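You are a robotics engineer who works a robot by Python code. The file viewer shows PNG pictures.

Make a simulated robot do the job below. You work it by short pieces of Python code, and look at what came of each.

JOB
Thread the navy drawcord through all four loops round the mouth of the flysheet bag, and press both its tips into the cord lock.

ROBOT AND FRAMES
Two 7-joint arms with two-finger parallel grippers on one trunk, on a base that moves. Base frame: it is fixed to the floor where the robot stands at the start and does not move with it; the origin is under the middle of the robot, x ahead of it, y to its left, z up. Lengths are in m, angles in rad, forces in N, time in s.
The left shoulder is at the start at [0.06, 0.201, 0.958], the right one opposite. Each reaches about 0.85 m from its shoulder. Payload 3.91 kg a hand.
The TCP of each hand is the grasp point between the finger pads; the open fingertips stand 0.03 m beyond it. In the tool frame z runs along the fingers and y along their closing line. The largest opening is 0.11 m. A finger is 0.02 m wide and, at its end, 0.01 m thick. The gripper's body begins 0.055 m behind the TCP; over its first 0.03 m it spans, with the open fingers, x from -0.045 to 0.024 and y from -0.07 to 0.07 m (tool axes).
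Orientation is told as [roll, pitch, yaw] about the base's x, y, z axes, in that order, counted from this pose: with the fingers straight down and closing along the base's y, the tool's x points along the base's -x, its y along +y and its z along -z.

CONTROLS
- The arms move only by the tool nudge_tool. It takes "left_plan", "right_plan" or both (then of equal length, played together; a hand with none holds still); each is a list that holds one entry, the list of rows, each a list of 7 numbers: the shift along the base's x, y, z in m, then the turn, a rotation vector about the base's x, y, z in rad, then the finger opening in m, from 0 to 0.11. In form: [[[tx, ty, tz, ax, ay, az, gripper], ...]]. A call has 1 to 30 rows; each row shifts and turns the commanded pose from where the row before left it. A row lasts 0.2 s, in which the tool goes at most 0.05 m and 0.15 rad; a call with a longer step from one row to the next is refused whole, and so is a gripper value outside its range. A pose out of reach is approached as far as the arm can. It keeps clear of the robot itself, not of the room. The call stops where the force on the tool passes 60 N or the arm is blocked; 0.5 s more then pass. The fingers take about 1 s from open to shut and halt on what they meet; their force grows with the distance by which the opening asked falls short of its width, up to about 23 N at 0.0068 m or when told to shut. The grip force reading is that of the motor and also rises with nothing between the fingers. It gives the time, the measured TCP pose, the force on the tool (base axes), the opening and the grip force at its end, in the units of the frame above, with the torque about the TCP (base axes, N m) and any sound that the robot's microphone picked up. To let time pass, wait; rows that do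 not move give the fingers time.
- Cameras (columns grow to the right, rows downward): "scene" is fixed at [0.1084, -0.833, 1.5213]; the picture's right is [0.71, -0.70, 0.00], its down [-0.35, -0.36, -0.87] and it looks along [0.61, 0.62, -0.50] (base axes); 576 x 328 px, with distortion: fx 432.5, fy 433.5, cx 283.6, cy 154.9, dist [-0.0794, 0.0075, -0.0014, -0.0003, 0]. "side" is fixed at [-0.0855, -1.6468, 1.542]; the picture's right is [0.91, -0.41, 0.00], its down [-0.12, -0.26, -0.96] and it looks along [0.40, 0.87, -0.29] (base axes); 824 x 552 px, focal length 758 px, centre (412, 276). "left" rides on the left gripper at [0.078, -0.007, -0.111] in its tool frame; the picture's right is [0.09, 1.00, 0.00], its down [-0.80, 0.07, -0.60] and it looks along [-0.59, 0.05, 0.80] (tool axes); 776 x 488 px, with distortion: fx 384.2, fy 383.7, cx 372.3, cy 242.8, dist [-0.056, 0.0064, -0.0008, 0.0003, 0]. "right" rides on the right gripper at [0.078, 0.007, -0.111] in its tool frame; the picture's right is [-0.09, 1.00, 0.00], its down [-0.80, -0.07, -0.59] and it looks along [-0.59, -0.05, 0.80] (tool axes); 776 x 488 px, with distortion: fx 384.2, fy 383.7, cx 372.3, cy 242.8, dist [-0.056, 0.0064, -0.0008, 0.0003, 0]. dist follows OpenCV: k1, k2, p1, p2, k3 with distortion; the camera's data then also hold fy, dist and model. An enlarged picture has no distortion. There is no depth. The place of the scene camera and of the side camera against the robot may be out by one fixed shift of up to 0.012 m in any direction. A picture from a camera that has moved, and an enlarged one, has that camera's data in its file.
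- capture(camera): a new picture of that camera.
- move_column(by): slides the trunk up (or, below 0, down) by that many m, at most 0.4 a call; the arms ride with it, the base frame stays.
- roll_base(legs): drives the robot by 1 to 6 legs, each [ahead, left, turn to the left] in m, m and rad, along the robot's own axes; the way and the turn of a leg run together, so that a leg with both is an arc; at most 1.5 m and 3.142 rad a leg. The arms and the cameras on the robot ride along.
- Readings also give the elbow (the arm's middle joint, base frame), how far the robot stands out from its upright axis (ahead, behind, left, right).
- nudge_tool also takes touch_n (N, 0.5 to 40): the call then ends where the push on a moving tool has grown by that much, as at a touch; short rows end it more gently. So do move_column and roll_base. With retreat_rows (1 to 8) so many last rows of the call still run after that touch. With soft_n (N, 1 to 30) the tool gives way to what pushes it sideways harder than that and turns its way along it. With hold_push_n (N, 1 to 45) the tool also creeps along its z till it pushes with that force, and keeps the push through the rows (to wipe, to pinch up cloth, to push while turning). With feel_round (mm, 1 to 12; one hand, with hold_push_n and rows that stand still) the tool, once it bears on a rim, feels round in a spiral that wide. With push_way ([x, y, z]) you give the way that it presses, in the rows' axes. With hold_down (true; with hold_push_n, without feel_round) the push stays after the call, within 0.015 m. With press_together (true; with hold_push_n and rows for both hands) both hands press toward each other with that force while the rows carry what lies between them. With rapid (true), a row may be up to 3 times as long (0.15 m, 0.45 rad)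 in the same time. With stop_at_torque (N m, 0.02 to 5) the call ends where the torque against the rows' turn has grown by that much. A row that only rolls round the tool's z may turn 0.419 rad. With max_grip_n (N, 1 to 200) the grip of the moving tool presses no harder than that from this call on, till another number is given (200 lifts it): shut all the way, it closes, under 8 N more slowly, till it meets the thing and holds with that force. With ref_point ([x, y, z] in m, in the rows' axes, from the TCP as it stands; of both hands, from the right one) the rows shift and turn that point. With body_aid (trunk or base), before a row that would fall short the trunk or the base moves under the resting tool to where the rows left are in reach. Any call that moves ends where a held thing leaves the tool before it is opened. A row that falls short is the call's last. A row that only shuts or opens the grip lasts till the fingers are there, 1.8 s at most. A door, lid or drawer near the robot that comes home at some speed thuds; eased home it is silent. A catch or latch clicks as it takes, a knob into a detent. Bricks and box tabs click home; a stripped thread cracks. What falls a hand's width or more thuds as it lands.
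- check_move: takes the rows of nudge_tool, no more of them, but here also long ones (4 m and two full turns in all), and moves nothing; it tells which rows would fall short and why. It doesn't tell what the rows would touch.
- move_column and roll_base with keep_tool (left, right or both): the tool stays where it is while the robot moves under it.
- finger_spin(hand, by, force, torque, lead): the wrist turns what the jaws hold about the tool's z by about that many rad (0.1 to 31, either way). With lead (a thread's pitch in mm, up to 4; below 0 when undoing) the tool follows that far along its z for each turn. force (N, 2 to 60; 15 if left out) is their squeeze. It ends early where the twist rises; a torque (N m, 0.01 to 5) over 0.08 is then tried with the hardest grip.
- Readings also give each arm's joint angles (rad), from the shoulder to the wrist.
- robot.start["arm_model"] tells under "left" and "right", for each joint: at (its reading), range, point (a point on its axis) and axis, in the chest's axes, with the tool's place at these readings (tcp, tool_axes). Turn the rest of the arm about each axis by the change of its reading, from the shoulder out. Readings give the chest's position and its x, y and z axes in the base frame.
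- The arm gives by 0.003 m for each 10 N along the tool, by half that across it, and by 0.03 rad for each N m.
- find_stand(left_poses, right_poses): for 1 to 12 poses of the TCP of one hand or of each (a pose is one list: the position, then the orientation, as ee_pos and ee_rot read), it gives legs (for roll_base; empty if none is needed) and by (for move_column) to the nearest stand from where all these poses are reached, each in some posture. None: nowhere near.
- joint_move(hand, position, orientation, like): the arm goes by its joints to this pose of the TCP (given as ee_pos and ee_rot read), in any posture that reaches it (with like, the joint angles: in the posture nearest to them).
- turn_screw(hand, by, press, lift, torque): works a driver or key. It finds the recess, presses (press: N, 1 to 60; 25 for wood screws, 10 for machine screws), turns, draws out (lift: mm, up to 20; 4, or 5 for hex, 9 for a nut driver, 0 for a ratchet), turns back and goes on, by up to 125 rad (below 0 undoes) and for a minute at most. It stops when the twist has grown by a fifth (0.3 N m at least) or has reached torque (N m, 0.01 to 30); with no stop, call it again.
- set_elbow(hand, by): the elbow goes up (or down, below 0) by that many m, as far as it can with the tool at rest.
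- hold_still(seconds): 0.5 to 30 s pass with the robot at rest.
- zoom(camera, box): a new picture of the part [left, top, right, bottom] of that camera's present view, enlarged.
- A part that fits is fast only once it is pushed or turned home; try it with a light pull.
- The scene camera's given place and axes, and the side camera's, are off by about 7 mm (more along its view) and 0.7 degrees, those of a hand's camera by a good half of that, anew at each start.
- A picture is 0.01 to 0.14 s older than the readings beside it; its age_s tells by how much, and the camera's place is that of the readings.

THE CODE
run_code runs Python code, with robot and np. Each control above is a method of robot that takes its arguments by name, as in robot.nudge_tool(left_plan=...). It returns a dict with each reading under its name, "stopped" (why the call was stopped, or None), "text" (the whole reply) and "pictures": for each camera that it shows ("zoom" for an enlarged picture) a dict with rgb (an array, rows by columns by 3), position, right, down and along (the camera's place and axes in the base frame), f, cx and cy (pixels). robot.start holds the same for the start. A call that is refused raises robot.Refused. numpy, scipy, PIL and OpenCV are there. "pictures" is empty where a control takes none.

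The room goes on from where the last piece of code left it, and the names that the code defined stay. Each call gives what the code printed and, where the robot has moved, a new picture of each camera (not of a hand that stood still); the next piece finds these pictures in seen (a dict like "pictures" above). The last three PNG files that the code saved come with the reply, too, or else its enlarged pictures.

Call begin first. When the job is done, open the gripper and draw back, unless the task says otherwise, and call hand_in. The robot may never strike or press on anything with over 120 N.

Request:
begin()

```text
The code runs in /workdir/runs/start0.
time_s: 0.0
left_ee_pos: [0.3534, 0.1314, 1.205]
left_ee_rot: [-0.002, 0.001, 0.0]
left_wrist_force: [0.0, 0.5, 0.9]
left_moment: [0.01, -0.01, 0.02]
left_finger_gap: 0.1102
left_grasp_force: 0.1
left_joint angles: [-0.607, 0.183, 0.052, 1.164, -0.312, 1.995, 0.557]
left_elbow: [0.1136, 0.2807, 1.2825]
right_ee_pos: [0.3895, -0.217, 1.1704]
right_ee_rot: [0.0, 0.002, -0.002]
right_wrist_force: [0.0, -0.3, -0.4]
right_moment: [-0.01, -0.01, 0.03]
right_finger_gap: 0.1102
right_grasp_force: 0.0
right_joint angles: [-0.225, 0.14, 0.18, 1.227, -0.367, 1.899, 0.307]
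right_elbow: [0.107, -0.3087, 1.2771]
trunk travel left (down, up): [-0.402, 0.188]
robot x, y, heading: [-0.0027, 0.0025, 0.001]
stands out: [0.436, 0.287, 0.362, 0.38]
chest position: [0.0008, 0.0, 0.9572]
chest axes: [[1.0, 0.0, -0.0013], [0.0, 1.0, 0.0002], [0.0013, -0.0002, 1.0]]
at 0 s; pictures: scene, right, left, side
```

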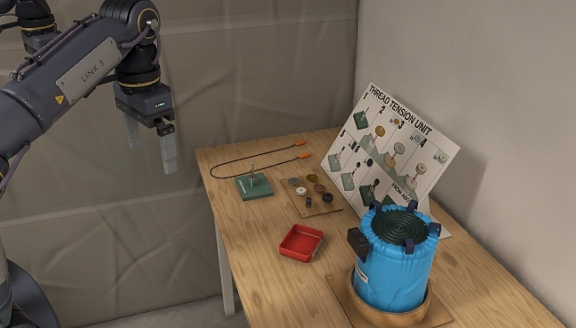

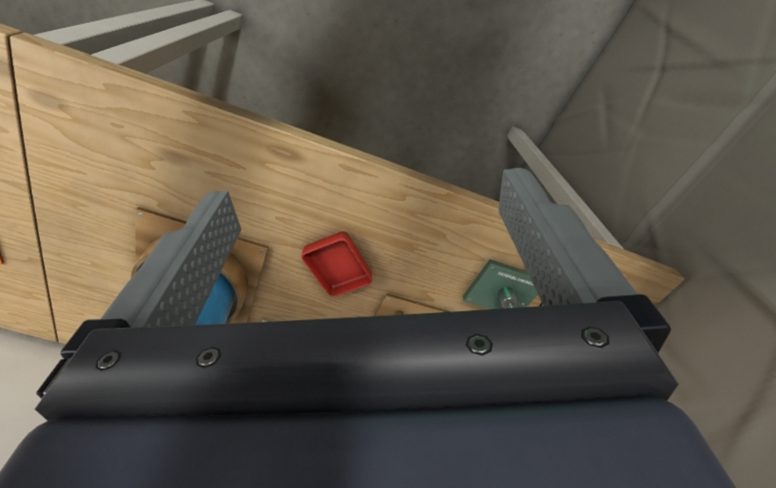

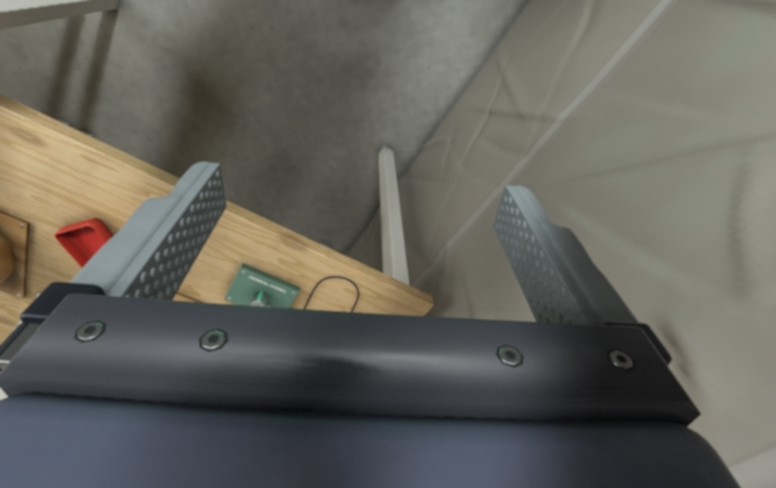

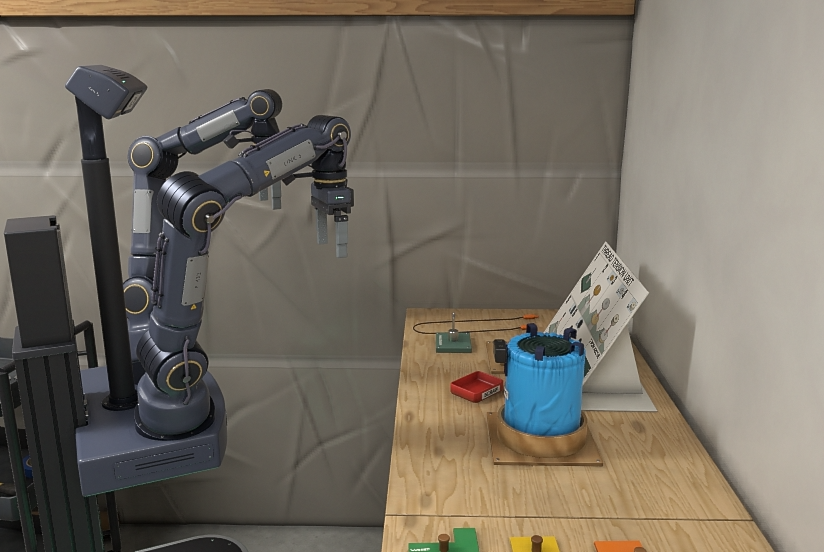

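```python
print(robot.start.keys())
print(robot.start['arm_model'])
for k,v in robot.start['pictures'].items():
    print(k,{a:b for a,b in v.items() if a!='rgb'})
r=robot.zoom(camera='scene',box=[330,180,460,310])
r=robot.zoom(camera='side',box=[480,305,610,435])
r=robot.zoom(camera='scene',box=[195,120,345,220])
```

```text
dict_keys(['stopped', 'text', 'time_s', 'left_ee_pos', 'left_ee_rot', 'left_wrist_force', 'left_moment', 'left_finger_gap', 'left_grasp_force', 'left_joint angles', 'left_elbow', 'right_ee_pos', 'right_ee_rot', 'right_wrist_force', 'right_moment', 'right_finger_gap', 'right_grasp_force', 'right_joint angles', 'right_elbow', 'trunk travel left (down, up)', 'robot x, y, heading', 'stands out', 'chest position', 'chest axes', 'pictures', 'arm_model'])
{'left': {'at': [-0.60668, 0.18378, 0.05149, 1.16344, -0.31294, 1.99561, 0.55746], 'range': [[-2.25147, 2.25147], [-1.46608, 2.05949], [-2.56563, 2.56563], [0.03491, 2.6529], [-2.86234, 2.86234], [-2.00713, 2.00713], [-3.00197, 3.00197]], 'point': [[0.059, 0.1464, -0.1509], [0.0588, 0.2016, 0.0003], [0.0739, 0.2259, 0.0975], [0.1091, 0.2825, 0.3246], [0.1862, 0.2344, 0.3658], [0.3501, 0.1322, 0.4535], [0.3503, 0.1322, 0.3835]], 'axis': [[-0.0012, 0.3431, 0.9393], [0.5706, 0.7716, -0.2811], [-0.1489, -0.2395, -0.9594], [0.6114, 0.7403, -0.2796], [-0.7726, 0.4819, -0.4134], [0.529, 0.8486, 0.0007], [-0.0016, 0.0001, 1.0]], 'slides': [False, False, False, False, False, False, False], 'tcp': [0.3505, 0.1321, 0.2485], 'tool_axes': [[-1.0, 0.0, -0.0016], [0.0, 1.0, -0.0001], [0.0016, -0.0001, -1.0]]}, 'right': {'at': [-0.22462, 0.13963, 0.18012, 1.22679, -0.36582, 1.89909, 0.30683], 'range': [[-2.25147, 2.25147], [-1.46608, 2.05949], [-2.56563, 2.56563], [0.03491, 2.6529], [-2.86234, 2.86234], [-2.00713, 2.00713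], [-3.00197, 3.00197]], 'point': [[0.059, -0.1461, -0.1509], [0.0588, -0.2012, 0.0003], [0.0724, -0.2327, 0.0958], [0.1042, -0.3061, 0.3184], [0.1943, -0.2775, 0.3507], [0.3857, -0.2169, 0.4194], [0.3858, -0.2169, 0.3494]], 'axis': [[0.0012, 0.3427, -0.9395], [-0.2232, 0.9158, 0.3338], [0.1345, -0.3103, 0.9411], [-0.3925, 0.8554, 0.3381], [0.9019, 0.2859, 0.3237], [-0.3021, 0.9533, -0.0004], [0.0015, 0.0001, -1.0]], 'slides': [False, False, False, False, False, False, False], 'tcp': [0.386, -0.2169, 0.2144], 'tool_axes': [[-1.0, -0.0001, -0.0015], [-0.0001, 1.0, 0.0001], [0.0015, 0.0001, -1.0]]}}
scene {'position': array([ 0.1084, -0.833 ,  1.5213]), 'right': array([ 0.7141, -0.7   ,  0.    ]), 'down': array([-0.3503, -0.3573, -0.8658]), 'along': array([ 0.6061,  0.6183, -0.5003]), 'f': 432.5, 'cx': 283.6, 'cy': 154.9, 'fy': 433.5, 'dist': array([-0.0794,  0.0075, -0.0014, -0.0003,  0.    ]), 'model': 'radial', 'age_s': 0.068}
right {'position': array([ 0.3099, -0.2101,  1.2829]), 'right': array([0.0893, 0.996 , 0.0011]), 'down': array([ 0.8014, -0.0725,  0.5937]), 'along': array([ 0.5914, -0.0521, -0.8047]), 'f': 384.2, 'cx': 372.3, 'cy': 242.8, 'fy': 383.7, 'dist': array([-0.056 ,  0.0064, -0.0008,  0.0003,  0.    ]), 'model': 'radial', 'age_s': 0.028}
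left {'position': array([0.2756, 0.1237, 1.317 ]), 'right': array([-8.760e-02,  9.961e-01,  3.000e-04]), 'down': array([0.8017, 0.0703, 0.5936]), 'along': array([ 0.5913,  0.0523, -0.8048]), 'f': 384.2, 'cx': 372.3, 'cy': 242.8, 'fy': 383.7, 'dist': array([-0.056 ,  0.0064, -0.0008,  0.0003,  0.    ]), 'model': 'radial', 'age_s': 0.047}
side {'position': array([-0.0855, -1.6468,  1.542 ]), 'right': array([ 0.91  , -0.4145,  0.    ]), 'down': array([-0.1184, -0.26  , -0.9583]), 'along': array([ 0.3972,  0.8721, -0.2857]), 'f': 758.3, 'cx': 412.0, 'cy': 276.0, 'age_s': 0.101}
at 0 s; pictures: 002_zoom.png, 003_zoom.png, 004_zoom.png
```

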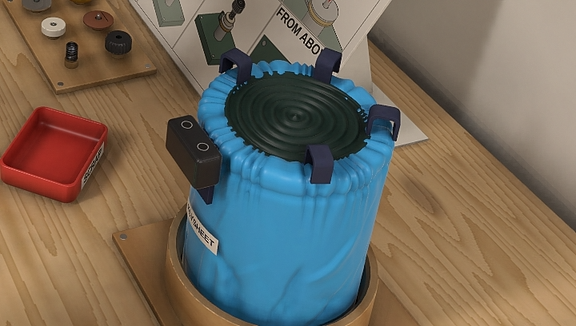

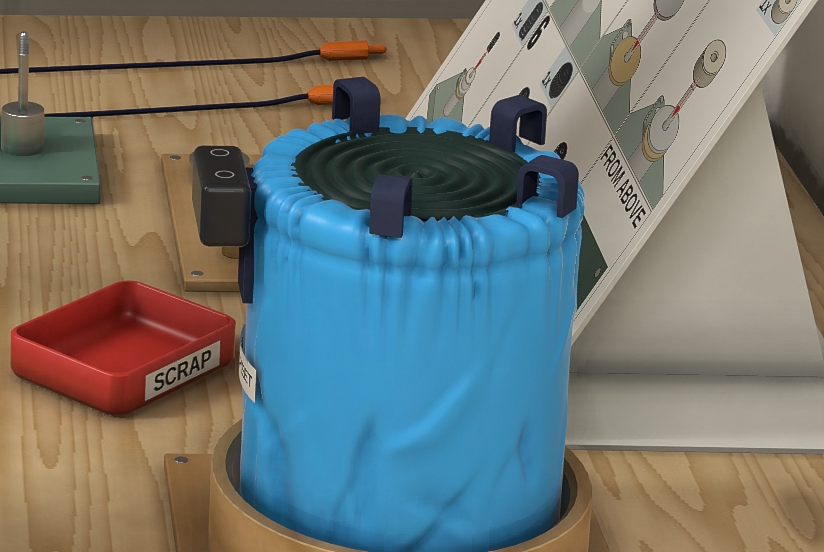

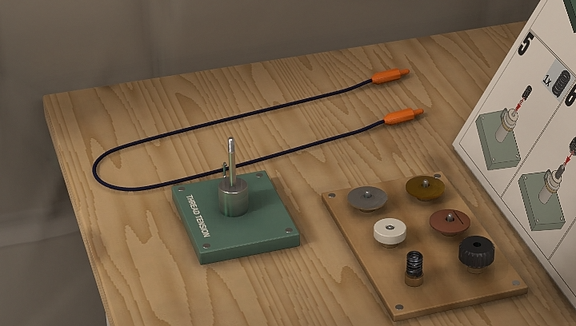

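```python
import cv2, pickle
from PIL import Image
from scipy.spatial.transform import Rotation as Rot
np.set_printoptions(precision=4,suppress=True)
def ray(p,u,v):
    fx=p['f'];fy=p.get('fy',fx)
    if p.get('dist') is not None:
        K=np.array([[fx,0,p['cx']],[0,fy,p['cy']],[0,0,1.]])
        x,y=cv2.undistortPointsIter(np.array([[[u,v]]],float),K,np.array(p['dist'],float),None,None,(3,50,1e-9))[0,0]
    else:
        x=(u-p['cx'])/fx;y=(v-p['cy'])/fy
    d=x*np.array(p['right'])+y*np.array(p['down'])+np.array(p['along'])
    return np.array(p['position'],float),d/np.linalg.norm(d)
def proj(p,P):
    P=np.atleast_2d(np.array(P,float))-p['position']
    c=np.stack([P@p['right'],P@p['down'],P@p['along']],1)
    x=c[:,0]/c[:,2];y=c[:,1]/c[:,2]
    if p.get('dist') is not None:
        k1,k2,p1,p2,k3=p['dist'];r2=x*x+y*y
        s=1+k1*r2+k2*r2*r2+k3*r2**3
        x,y=x*s+2*p1*x*y+p2*(r2+2*x*x),y*s+p1*(r2+2*y*y)+2*p2*x*y
    return np.stack([x*p['f']+p['cx'],y*p.get('fy',p['f'])+p['cy']],1).squeeze()
def tri(obs):
    A=np.zeros((3,3));b=np.zeros(3);rs=[]
    for p,u,v in obs:
        o,d=ray(p,u,v);M=np.eye(3)-np.outer(d,d);A+=M;b+=M@o;rs.append((o,d))
    X=np.linalg.solve(A,b)
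    return X,[round(float(np.linalg.norm(np.cross(X-o,d))),4) for o,d in rs]
def onz(p,u,v,z):
    o,d=ray(p,u,v);return o+d*(z-o[2])/d[2]
Z={}
def zm(name,cam,box):
    r=robot.zoom(camera=cam,box=[float(b) for b in box]);Z[name]=r['pictures']['zoom'];return Z[name]
zm('sc1','scene',[340,190,450,268])
zm('si1','side',[485,310,595,385])
zm('si2','side',[400,295,560,370])
for k in Z: print(k,Z[k]['rgb'].shape,{a:b for a,b in Z[k].items() if a!='rgb'})
```

```text
sc1 (326, 576, 3) {'position': array([ 0.1084, -0.833 ,  1.5213]), 'right': array([ 0.7141, -0.7   ,  0.    ]), 'down': array([-0.3503, -0.3573, -0.8658]), 'along': array([ 0.6061,  0.6183, -0.5003]), 'f': 1764.8, 'cx': -173.3, 'cy': -143.4, 'age_s': 0.068}
si1 (552, 824, 3) {'position': array([-0.0855, -1.6468,  1.542 ]), 'right': array([ 0.91  , -0.4145,  0.    ]), 'down': array([-0.1184, -0.26  , -0.9583]), 'along': array([ 0.3972,  0.8721, -0.2857]), 'f': 5581.1, 'cx': -530.1, 'cy': -250.2, 'age_s': 0.101}
si2 (552, 824, 3) {'position': array([-0.0855, -1.6468,  1.542 ]), 'right': array([ 0.91  , -0.4145,  0.    ]), 'down': array([-0.1184, -0.26  , -0.9583]), 'along': array([ 0.3972,  0.8721, -0.2857]), 'f': 3905.3, 'cx': 61.8, 'cy': -15.0, 'age_s': 0.101}
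at 0 s; pictures: 005_zoom.png, 006_zoom.png, 007_zoom.png
```

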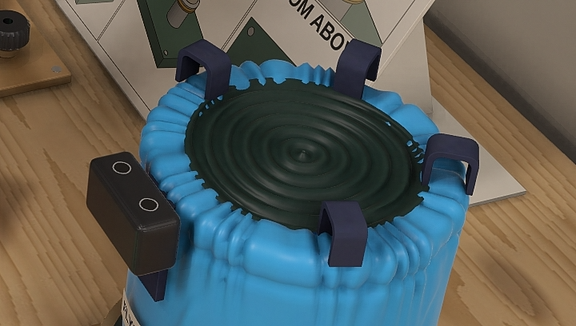

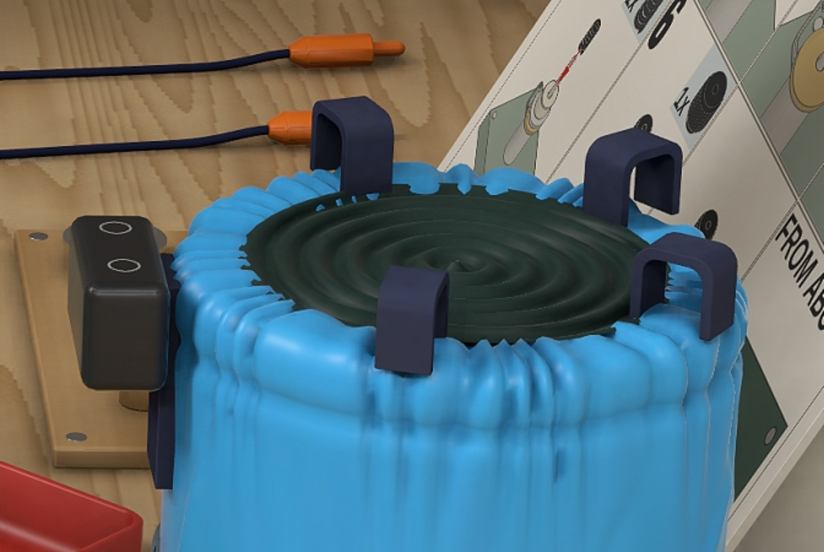

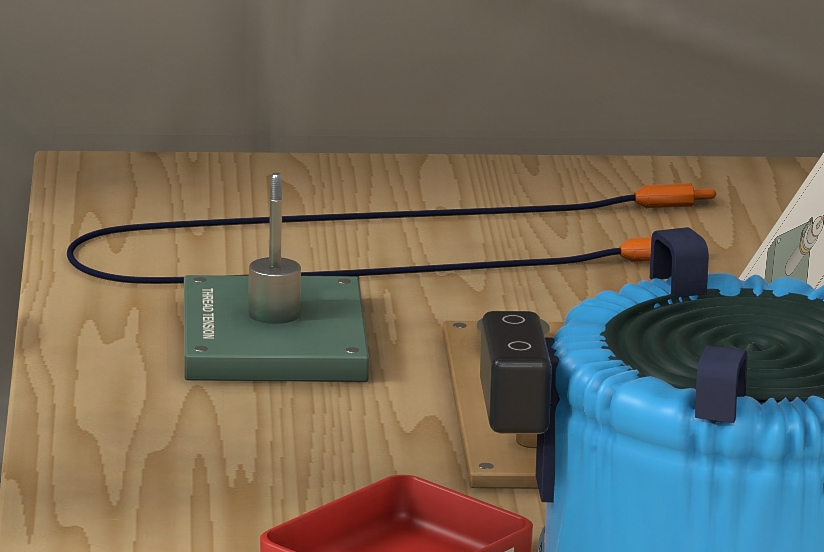

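```python
sc,si=Z['sc1'],Z['si1']
pts={'h_far':((122,168),(115,228)),'h_near':((148,205),(124,265)),'ctr':((303,153),(454,265)),
'La':((203,47),(352,100)),'Lb':((360,47),(636,135)),'Lc':((452,143),(686,241)),'Ld':((344,212),(415,272))}
for k,(a,b) in pts.items(): print(k,tri([(sc,*a),(si,*b)]))
s2=zm('sc2','scene',[195,120,345,220]);i2=Z['si2']
for k,(a,b) in {'tip1_nose':((409,72),(716,193)),'tip1_back':((371,80),(635,197)),'tip2_back':((384,120),(619,250)),'bend':((95,175),(69,255)),'corner':((43,95),(35,151)),'pin':((232,139),(276,174)),'gcorner':((299,246),(368,381))}.items(): print(k,tri([(s2,*a),(i2,*b)]))
```

```text
h_far (array([ 0.624 , -0.4922,  1.0129]), [0.0008, 0.0008])
h_near (array([ 0.6131, -0.5145,  1.0125]), [0.0006, 0.0006])
ctr (array([ 0.6962, -0.5393,  1.0077]), [0.0005, 0.0005])
La (array([ 0.7045, -0.4768,  1.03  ]), [0.0001, 0.0001])
Lb (array([ 0.759 , -0.5275,  1.0289]), [0.0001, 0.0001])
Lc (array([ 0.7272, -0.5923,  1.0276]), [0.0004, 0.0004])
Ld (array([ 0.6527, -0.5838,  1.0287]), [0.0003, 0.0003])
tip1_nose (array([1.0737, 0.0368, 0.8228]), [0.0007, 0.0007])
tip1_back (array([1.0327, 0.053 , 0.8219]), [0.0001, 0.0001])
tip2_back (array([ 0.9799, -0.0154,  0.8232]), [0.001, 0.001])
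bend (array([0.7185, 0.1051, 0.8203]), [0.002, 0.002])
corner (array([0.7707, 0.2655, 0.8203]), [0.0021, 0.0021])
pin (array([ 0.7597, -0.0462,  0.9074]), [0.0011, 0.0011])
gcorner (array([ 0.7809, -0.1048,  0.8165]), [0.0009, 0.0009])
at 0 s; pictures: 008_zoom.png
```

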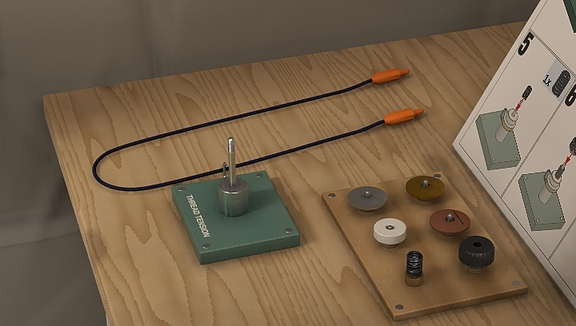

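```python
S0=robot.start['pictures']
sc0,si0=S0['scene'],S0['side']
ang=np.radians(-25.0)
EX=np.array([np.cos(ang),np.sin(ang),0]);EY=np.array([-np.sin(ang),np.cos(ang),0]);EZ=np.array([0,0,1.])
C0=np.array([0.6962,-0.5393,0])
RT=np.stack([EX,EY,EZ],1)
def toT(P): return (np.array(P)-C0)@RT
def toB(P): return C0+np.array(P)@RT.T
for k,(a,b) in {'post_topL':((372,83),(606,241)),'post_topR':((460,148),(649,290)),'standR':((451,236),(656,410)),'scrap':((302,243),(477,385))}.items():
    X,e=tri([(sc0,*a),(si0,*b)]);print(k,X,e,toT(X))
for k,(u,v) in {'post_botL':(320,165),'edge1':(196,149),'edge2':(250,326),'back':(345,128),'back2':(575,318)}.items(): print(k,toT(onz(sc0,u,v,0.815)))
for k,(u,v) in {'edge1':(406,309),'edge2':(383,545),'back':(780,550),'back2':(660,380),'seam':(385,515),'seam2':(750,520),'plate1':(493,464),'plate2':(602,465),'plate3':(488,413)}.items(): print(k,toT(onz(si0,u,v,0.815)))
for k in ['h_far','h_near','La','Lb','Lc','Ld']:
    a,b=pts[k];print(k,toT(tri([(sc,*a),(si,*b)])[0]))
for P in ([1.0737,0.0368,0.8228],[1.0327,0.053,0.8219],[0.9799,-0.0154,0.8232],[0.7185,0.1051,0.82],[0.7597,-0.0462,0.9074],[0,0,0]): print(toT(P))
zm('a','side',[0,380,420,552]);zm('b','side',[380,220,700,480])
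```

```text
post_topL [ 1.1209 -0.1677  1.0803] [0.0031, 0.0031] [0.2279 0.5163 1.0803]
post_topR [ 0.9442 -0.526   1.0777] [0.0042, 0.0042] [0.2191 0.1169 1.0777]
standR [ 0.9819 -0.5406  0.8146] [0.0012, 0.0012] [0.2595 0.1196 0.8146]
scrap [ 0.6816 -0.3097  0.8338] [0.0005, 0.0005] [-0.1103  0.2019  0.8338]
post_botL [0.0847 0.5404 0.815 ]
edge1 [-0.2659  0.7729  0.815 ]
edge2 [-0.286   0.0304  0.815 ]
back [0.2755 0.7485 0.815 ]
back2 [ 0.3371 -0.186   0.815 ]
edge1 [-0.2768  0.7659  0.815 ]
edge2 [-0.2938 -0.3388  0.815 ]
back [ 0.309  -0.3455  0.815 ]
back2 [0.3152 0.2728 0.815 ]
seam [-0.2941 -0.2605  0.815 ]
seam2 [ 0.2955 -0.269   0.815 ]
plate1 [-0.1031 -0.0999  0.815 ]
plate2 [ 0.0958 -0.1016  0.815 ]
plate3 [-0.0945  0.1039  0.815 ]
h_far [-0.0854  0.0122  1.0129]
h_near [-0.0858 -0.0127  1.0125]
La [-0.0189  0.0601  1.03  ]
Lb [0.0519 0.0372 1.0289]
Lc [ 0.0505 -0.0349  1.0276]
Ld [-0.0206 -0.0587  1.0287]
[0.0987 0.6817 0.8228]
[0.0547 0.679  0.8219]
[0.0357 0.5947 0.8232]
[-0.2521  0.5934  0.82  ]
[-0.1508  0.4737  0.9074]
[-0.8589  0.1945  0.    ]
at 0 s; pictures: 009_zoom.png, 010_zoom.png
```

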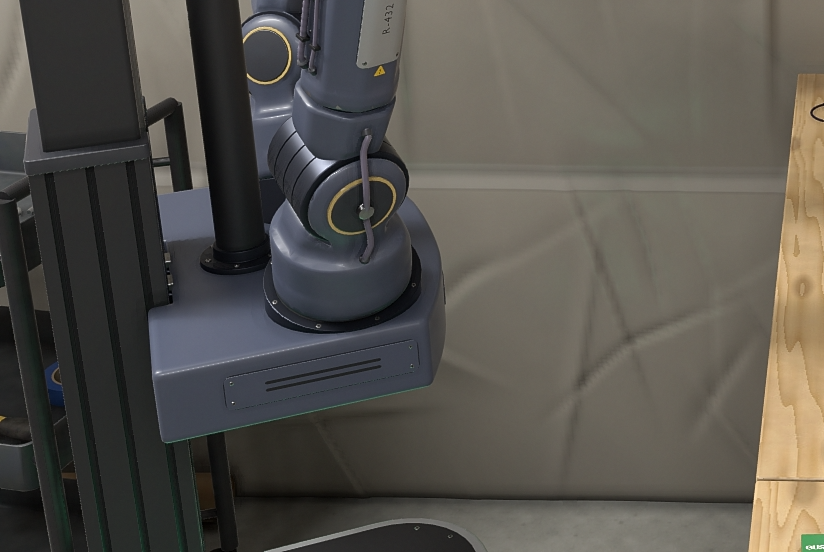

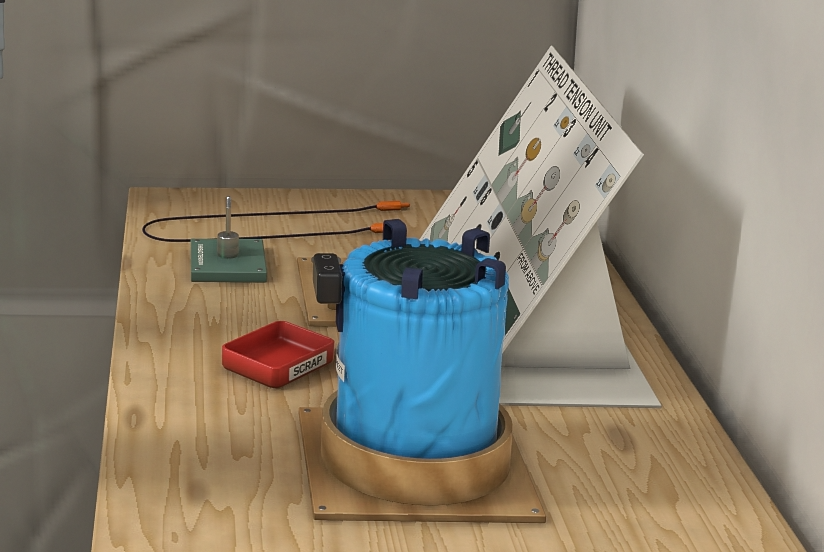

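```python
ang=np.radians(-25.7)
EX=np.array([np.cos(ang),np.sin(ang),0]);EY=np.array([-np.sin(ang),np.cos(ang),0])
RT=np.stack([EX,EY,EZ],1)
for (u,v) in [(528,2),(440,130),(350,245),(388,148),(60,128),(90,132)]: print(toT(onz(S0['left'],u,v,0)))
for (u,v) in [(632,2),(545,135),(515,128),(210,2),(238,14)]: print('r',toT(onz(S0['right'],u,v,0)))
for (u,v) in [(130,524),(380,527)]: print('s',toT(onz(si0,u,v,0)))
import inspect
print([m for m in dir(robot) if not m.startswith('_')])
t1=toB([0.06,0.68,0.85]);t2=toB([0.045,0.595,0.85])
print(robot.find_stand(left_poses=[list(t1)+[0,0,ang]],right_poses=[list(t2)+[0,0,ang]]))
```

```text
[-0.8331  0.8548  0.    ]
[-0.3776  0.8643 -0.    ]
[0.2271 0.8357 0.    ]
[-0.2269  0.7428  0.    ]
[ 0.302  -0.3215  0.    ]
[ 0.262  -0.2199 -0.    ]
r [-0.6928  0.8672  0.    ]
r [-0.2531  0.8622  0.    ]
r [-0.2362  0.7497  0.    ]
r [-0.2523 -0.2823  0.    ]
r [-0.2485 -0.1994  0.    ]
s [-1.2281  0.8683  0.    ]
s [-0.3787  0.8694  0.    ]
['Refused', 'start']
{'stopped': None, 'text': 'legs: [[0.525, -0.075, 0.0]]\nby: -0.1', 'legs': [[0.525, -0.075, 0.0]], 'by': -0.1, 'pictures': {}}
at 0 s; pictures: scene, side
```

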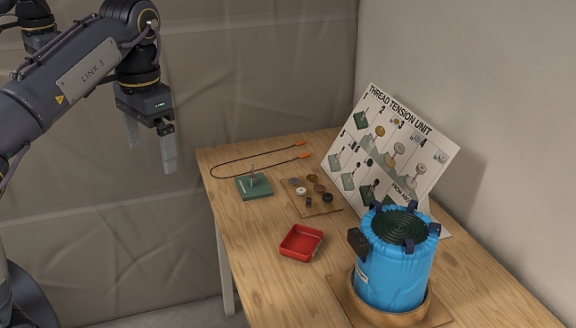

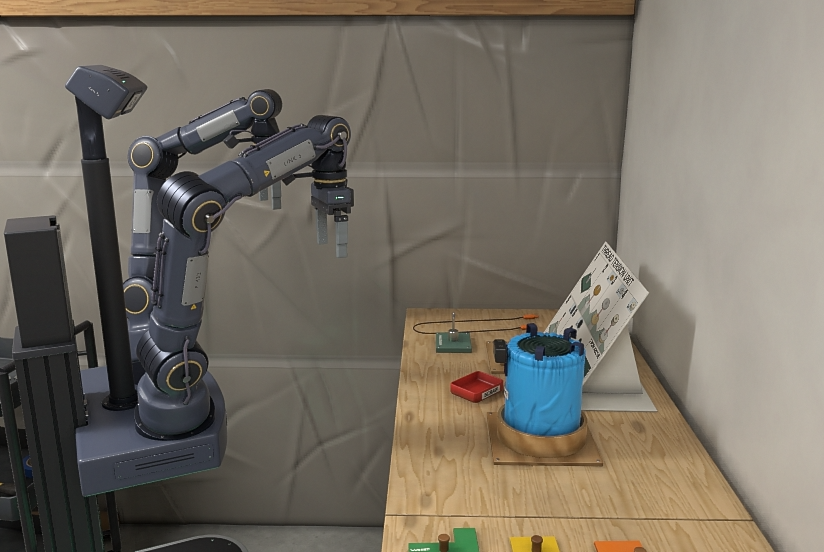

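```python
R0=np.diag([-1.,1,-1])
ST={'r':robot.start}
GAP={'left':0.11,'right':0.11}
def upd(r):
    if 'left_ee_pos' in r: ST['r']=r
    return r
def poseB(h,r=None):
    r=r or ST['r']
    return np.array(r[h+'_ee_pos'],float),Rot.from_euler('xyz',r[h+'_ee_rot']).as_matrix()@R0
def poseT(h,r=None):
    p,R=poseB(h,r);return toT(p),RT.T@R
def ori(yaw=0,pitch=0,roll=0):
    # table frame; yaw: heading of tool -x (deg). pitch<0 : fingers lean toward tool -x heading
    return Rot.from_euler('xyz',np.radians([roll,pitch,yaw])).as_matrix()@R0
def eul(R): return np.degrees(Rot.from_matrix(R@R0).as_euler('xyz'))
def rpyB(RTt): return list(Rot.from_matrix(RT@RTt@R0).as_euler('xyz'))
def show(r=None,hs=('left','right')):
    r=r or ST['r']
    for h in hs:
        p,R=poseT(h,r)
        print(h,'tcp',p,'rpy',eul(R).round(1),'tipend',p+0.03*R[:,2],'gap',r[h+'_finger_gap'],'grip',r[h+'_grasp_force'],'F',(np.array(r[h+'_wrist_force'])@RT).round(1),'q',np.round(r[h+'_joint angles'],2),'elb',toT(r[h+'_elbow']).round(2))
    x,y,hd=r['robot x, y, heading']
    print('t',r['time_s'],'base',toT([x,y,0])[:2],round(np.degrees(hd-ang),1),'chest z',r['chest position'][2],'out',r['stands out'],'stopped:',r['stopped'],[ (k,r[k]) for k in r if 'sound' in k or 'hear' in k])
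def rows(h,p=None,R=None,g=None,step=0.03,astep=0.12,n=None):
    p0,Ra=poseB(h)
    d=np.zeros(3) if p is None else toB(p)-p0
    w=np.zeros(3) if R is None else Rot.from_matrix(RT@R@Ra.T).as_rotvec()
    if n is None: n=max(1,int(np.ceil(np.linalg.norm(d)/step)),int(np.ceil(np.linalg.norm(w)/astep)))
    g=GAP[h] if g is None else g
    return [[float(x) for x in list(d/n)+list(w/n)+[g]] for _ in range(n)]
def play(plans,**kw):
    n=max(len(v) for v in plans.values())
    for h in plans:
        plans[h]=plans[h]+[[0,0,0,0,0,0,plans[h][-1][6]]]*(n-len(plans[h]))
    for i in range(0,n,30):
        r=upd(robot.nudge_tool(**{h+'_plan':[v[i:i+30]] for h,v in plans.items()},**kw))
        for h in plans: GAP[h]=plans[h][min(i+29,n-1)][6]
        if r['stopped']: print('STOPPED',r['stopped']);break
    for l in r['text'].split('\n'):
        if any(w in l.lower() for w in ('sound','click','thud','short','heard','left the')): print('>>',l)
    return r
def go(h,p=None,R=None,g=None,step=0.03,astep=0.12,**kw):
    return play({h:rows(h,p,R,g,step,astep)},**kw)
def go2(pl,Rl,pr,Rr,gl=None,gr=None,step=0.03,astep=0.12,**kw):
    n=max(len(rows('left',pl,Rl,gl,step,astep)),len(rows('right',pr,Rr,gr,step,astep)))
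    return play({'left':rows('left',pl,Rl,gl,n=n),'right':rows('right',pr,Rr,gr,n=n)},**kw)
def chk(h,p=None,R=None):
    rr=rows(h,p,R,step=0.05,astep=0.15)
    if len(rr)>30: rr=rows(h,p,R,n=30)
    t=robot.check_move(**{h+'_plan':[rr]})['text'];print(t);return t
def drive(X,Y,hd,**kw):
    x,y,h0=ST['r']['robot x, y, heading']
    d=toB([X,Y,0])[:2]-[x,y]
    c,s=np.cos(h0),np.sin(h0)
    legs=[]
    turn=np.radians(hd)+ang-h0
    a,l=c*d[0]+s*d[1],-s*d[0]+c*d[1]
    if np.hypot(a,l)>0.003: legs.append([float(a),float(l),0.])
    if abs(turn)>0.005: legs.append([0.,0.,float(turn)])
    return upd(robot.roll_base(legs=legs,**kw))
r=upd(robot.move_column(by=0.17));show()
p,R=poseT('right')
r=go('right',p+[0.03,0.02,-0.30],ori(25.7,25));show();print(r['text'])
```

```text
left tcp [-0.5992  0.4557  1.3743] rpy [-0.1  0.1 25.7] tipend [-0.5992  0.4557  1.3443] gap 0.1102 grip 0.0 F [ 0.6  0.4 -0.2] q [-0.61  0.18  0.05  1.16 -0.31  2.    0.56] elb [-0.88  0.48  1.45]
right tcp [-0.4155  0.1572  1.3401] rpy [-0.   0.2 25.6] tipend [-0.4156  0.1571  1.3101] gap 0.1102 grip 0.2 F [-0.5  1.2  0.3] q [-0.23  0.14  0.17  1.23 -0.36  1.9   0.3 ] elb [-0.63 -0.04  1.44]
t 2.7 base [-0.8647  0.1851] 25.8 chest z 1.1279 out [0.437, 0.287, 0.361, 0.38] stopped: None []
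left tcp [-0.6     0.456   1.3755] rpy [-0.1  0.1 25.7] tipend [-0.6     0.4559  1.3455] gap 0.1102 grip 0.1 F [ 0.2 -0.1 -0.3] q [-0.61  0.18  0.05  1.16 -0.31  2.    0.56] elb [-0.88  0.48  1.45]
right tcp [-0.3871  0.1778  1.04  ] rpy [ 0.1 24.9 25.8] tipend [-0.3985  0.1724  1.0128] gap 0.1102 grip 0.0 F [ 0.  -0.3 -0.5] q [-0.03  0.61  0.04  1.58 -0.31  1.44  0.26] elb [-0.51  0.03  1.39]
t 5.8 base [-0.8647  0.1851] 25.8 chest z 1.128 out [0.566, 0.287, 0.361, 0.359] stopped: None []
time_s: 5.8
left_ee_pos: [0.3533, 0.1318, 1.3755]
left_ee_rot: [-0.002, 0.001, 0.0]
left_wrist_force: [0.1, -0.2, -0.3]
left_moment: [-0.05, 0.02, -0.03]
left_finger_gap: 0.1102
left_grasp_force: 0.1
left_joint angles: [-0.609, 0.183, 0.049, 1.162, -0.312, 1.997, 0.559]
left_elbow: [0.1108, 0.2795, 1.4524]
right_ee_pos: [0.4245, -0.2112, 1.04]
right_ee_rot: [0.001, 0.434, 0.001]
right_wrist_force: [-0.1, -0.3, -0.5]
right_moment: [0.01, 0.0, -0.04]
right_finger_gap: 0.1102
right_grasp_force: 0.0
right_joint angles: [-0.03, 0.611, 0.038, 1.578, -0.311, 1.436, 0.26]
right_elbow: [0.2535, -0.2919, 1.3905]
right joints allow a turn about the tool's z of: [3.84, -3.84]
trunk travel left (down, up): [-0.572, 0.018]
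robot x, y, heading: [-0.0027, 0.0025, 0.001]
stands out: [0.566, 0.287, 0.361, 0.359]
chest position: [0.0026, -0.0, 1.128]
chest axes: [[1.0, 0.0, -0.0017], [0.0, 1.0, 0.0001], [0.0017, -0.0001, 1.0]]
at 6 s; pictures: scene, right, left, side
```

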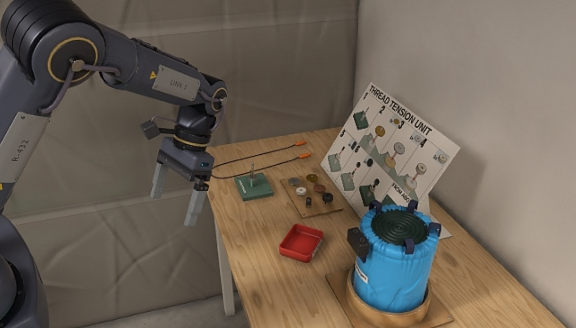

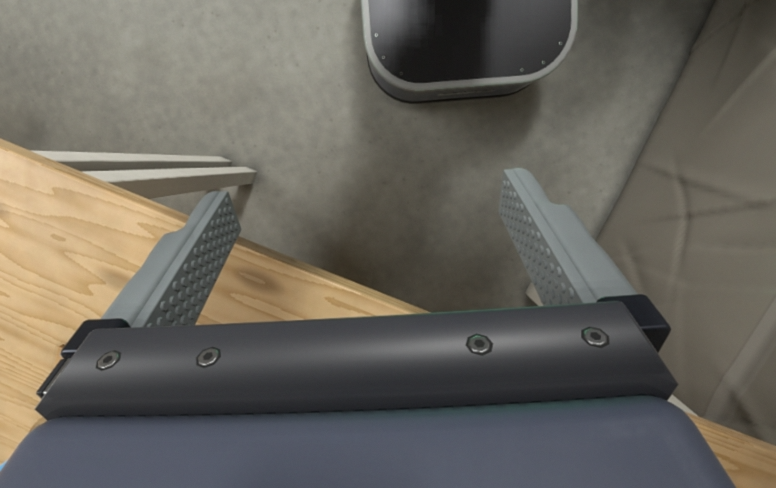

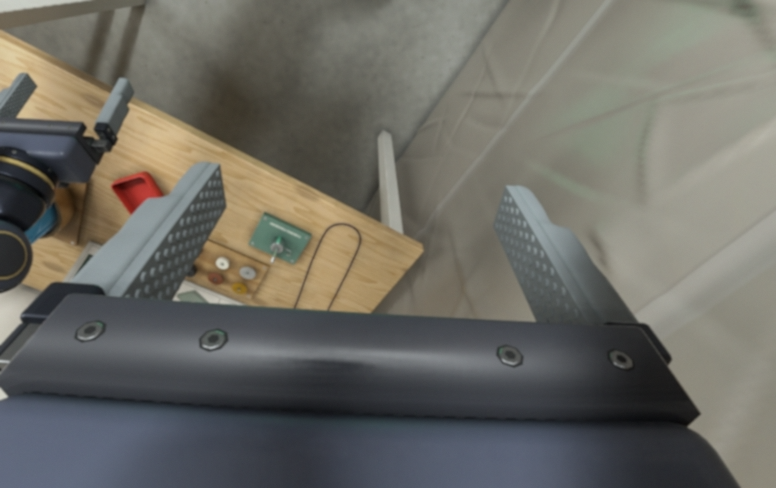

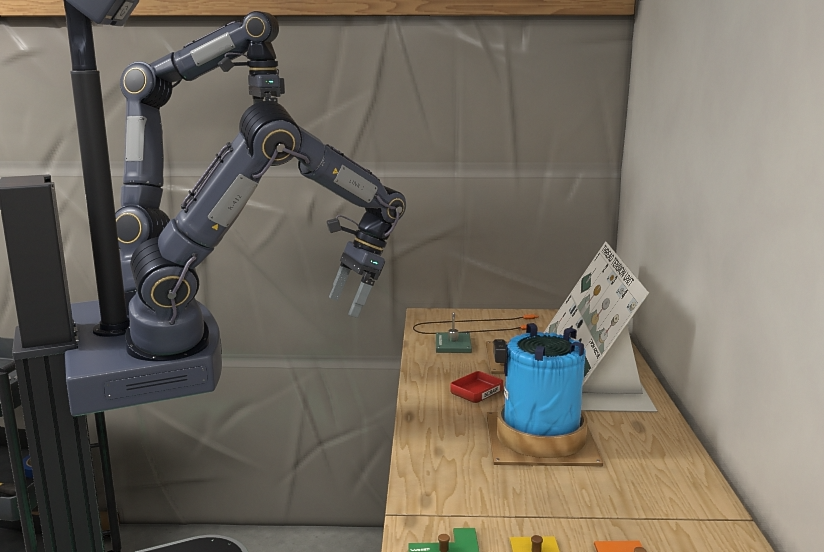

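```python
pr=seen['right']
for (u,v) in [(470,88),(364,20),(577,10)]: print(onz(pr,u,v,0.25))
for (u,v) in [(450,100)]: print(onz(pr,u,v,0.05))
p,R=poseT('right');pl,Rl=poseT('left')
r=go2(pl+[0.03,0.06,-0.10],ori(25.7),p+[-0.02,-0.02,0.20],ori(25.7));show()
r=drive(-0.70,0.02,0);show()
```

```text
[ 0.2468 -0.0023  0.25  ]
[ 0.082  -0.2308  0.25  ]
[0.0973 0.2409 0.25  ]
[ 0.2416 -0.0151  0.05  ]
left tcp [-0.5698  0.5144  1.2753] rpy [-0.1  0.1 25.7] tipend [-0.5698  0.5143  1.2453] gap 0.1102 grip 0.0 F [-0.2  0.   0.4] q [-0.44  0.19 -0.04  1.42 -0.32  1.68  0.39] elb [-0.88  0.49  1.45]
right tcp [-0.4099  0.1576  1.2409] rpy [ 0.   0.2 25.8] tipend [-0.41    0.1576  1.2109] gap 0.1102 grip 0.0 F [-0.8 -0.5 -0.4] q [-0.17  0.1   0.11  1.56 -0.35  1.58  0.29] elb [-0.64 -0.06  1.45]
t 8.4 base [-0.8647  0.1851] 25.8 chest z 1.128 out [0.455, 0.287, 0.363, 0.382] stopped: None []
left tcp [-0.2918  0.1923  1.2756] rpy [-0.1  0.1  0.7] tipend [-0.2918  0.1923  1.2456] gap 0.1102 grip 0.1 F [-0.5 -0.8  0. ] q [-0.44  0.19 -0.04  1.41 -0.32  1.68  0.39] elb [-0.58  0.31  1.45]
right tcp [-0.2985 -0.1994  1.2406] rpy [-0.   0.2  0.7] tipend [-0.2986 -0.1994  1.2106] gap 0.1102 grip 0.0 F [-0.3  0.1 -0.6] q [-0.17  0.11  0.11  1.56 -0.35  1.58  0.29] elb [-0.6  -0.29  1.44]
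t 11.5 base [-0.6922  0.0204] 0.6 chest z 1.1262 out [0.455, 0.287, 0.363, 0.382] stopped: None []
at 11 s; pictures: scene, right, left, side
```

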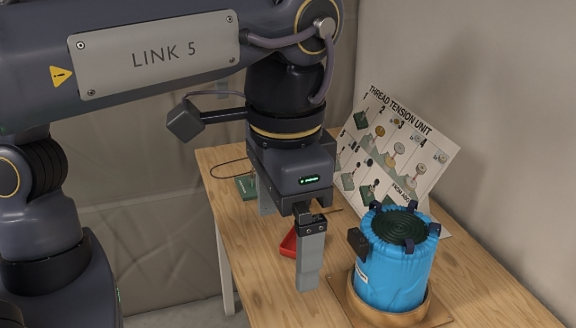

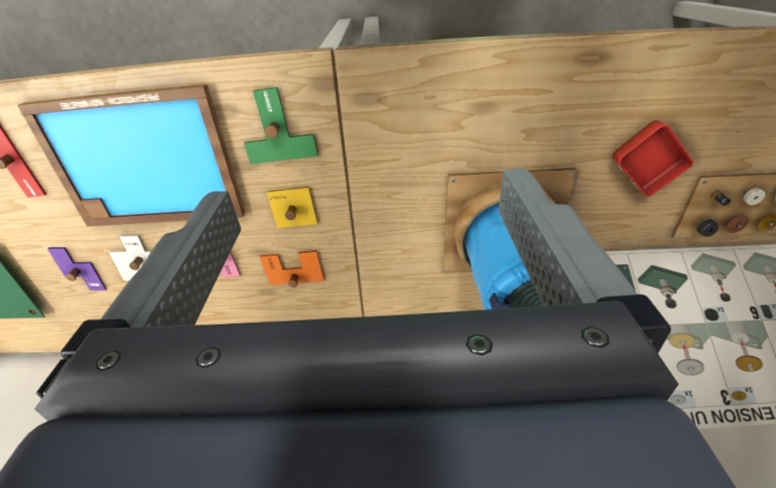

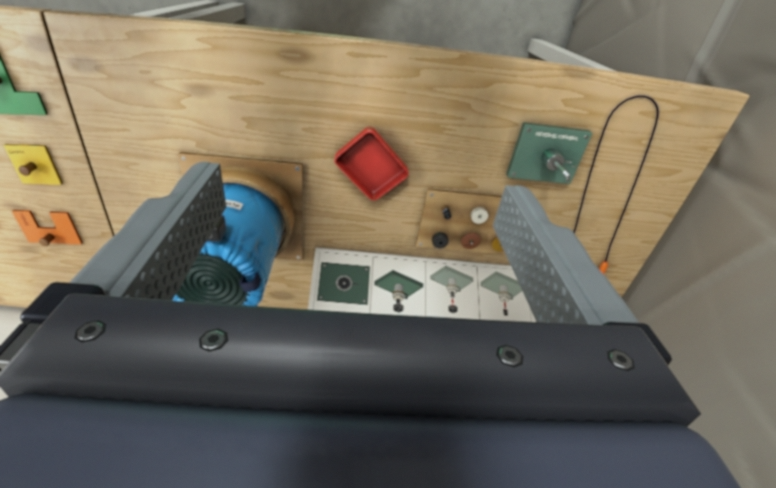

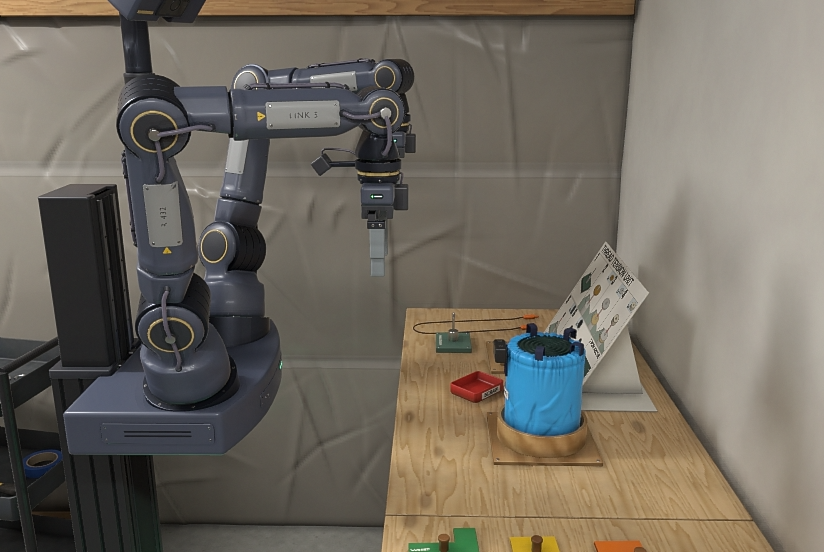

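```python
r=drive(-0.56,0.04,0);show()
r=go('right',[-0.0,-0.005,1.13],ori(0));show()
V={}
V['r1']=robot.capture(camera='right')['pictures']['right']
zm('r1z','right',[220,60,540,300])
```

```text
left tcp [-0.1542  0.2089  1.2743] rpy [-0.   0.2 -0. ] tipend [-0.1544  0.2089  1.2443] gap 0.1102 grip 0.2 F [ 1.1 -0.   0. ] q [-0.44  0.19 -0.04  1.41 -0.32  1.68  0.39] elb [-0.44  0.33  1.45]
right tcp [-0.1662 -0.1844  1.2408] rpy [0.  0.2 0. ] tipend [-0.1663 -0.1844  1.2108] gap 0.1102 grip 0.0 F [ 0.9 -0.1 -0.7] q [-0.17  0.11  0.11  1.56 -0.35  1.58  0.29] elb [-0.47 -0.27  1.44]
t 13.2 base [-0.5629  0.0379] -0.1 chest z 1.1274 out [0.457, 0.287, 0.363, 0.382] stopped: None []
left tcp [-0.1571  0.2085  1.275 ] rpy [ 0.   0.1 -0. ] tipend [-0.1571  0.2085  1.245 ] gap 0.1102 grip 0.0 F [ 0.9  0.1 -0.4] q [-0.44  0.19 -0.04  1.42 -0.32  1.68  0.39] elb [-0.45  0.33  1.45]
right tcp [-0.0018 -0.0057  1.1308] rpy [0.  0.1 0. ] tipend [-0.0018 -0.0057  1.1008] gap 0.1102 grip 0.1 F [-0.3 -0.8 -0.6] q [-0.35  0.82  0.13  1.04 -0.41  1.45  0.53] elb [-0.27 -0.17  1.37]
t 16.0 base [-0.5632  0.0379] -0.1 chest z 1.1274 out [0.612, 0.287, 0.364, 0.291] stopped: None []
at 16 s; pictures: scene, right, left, side, 022_zoom.png
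```

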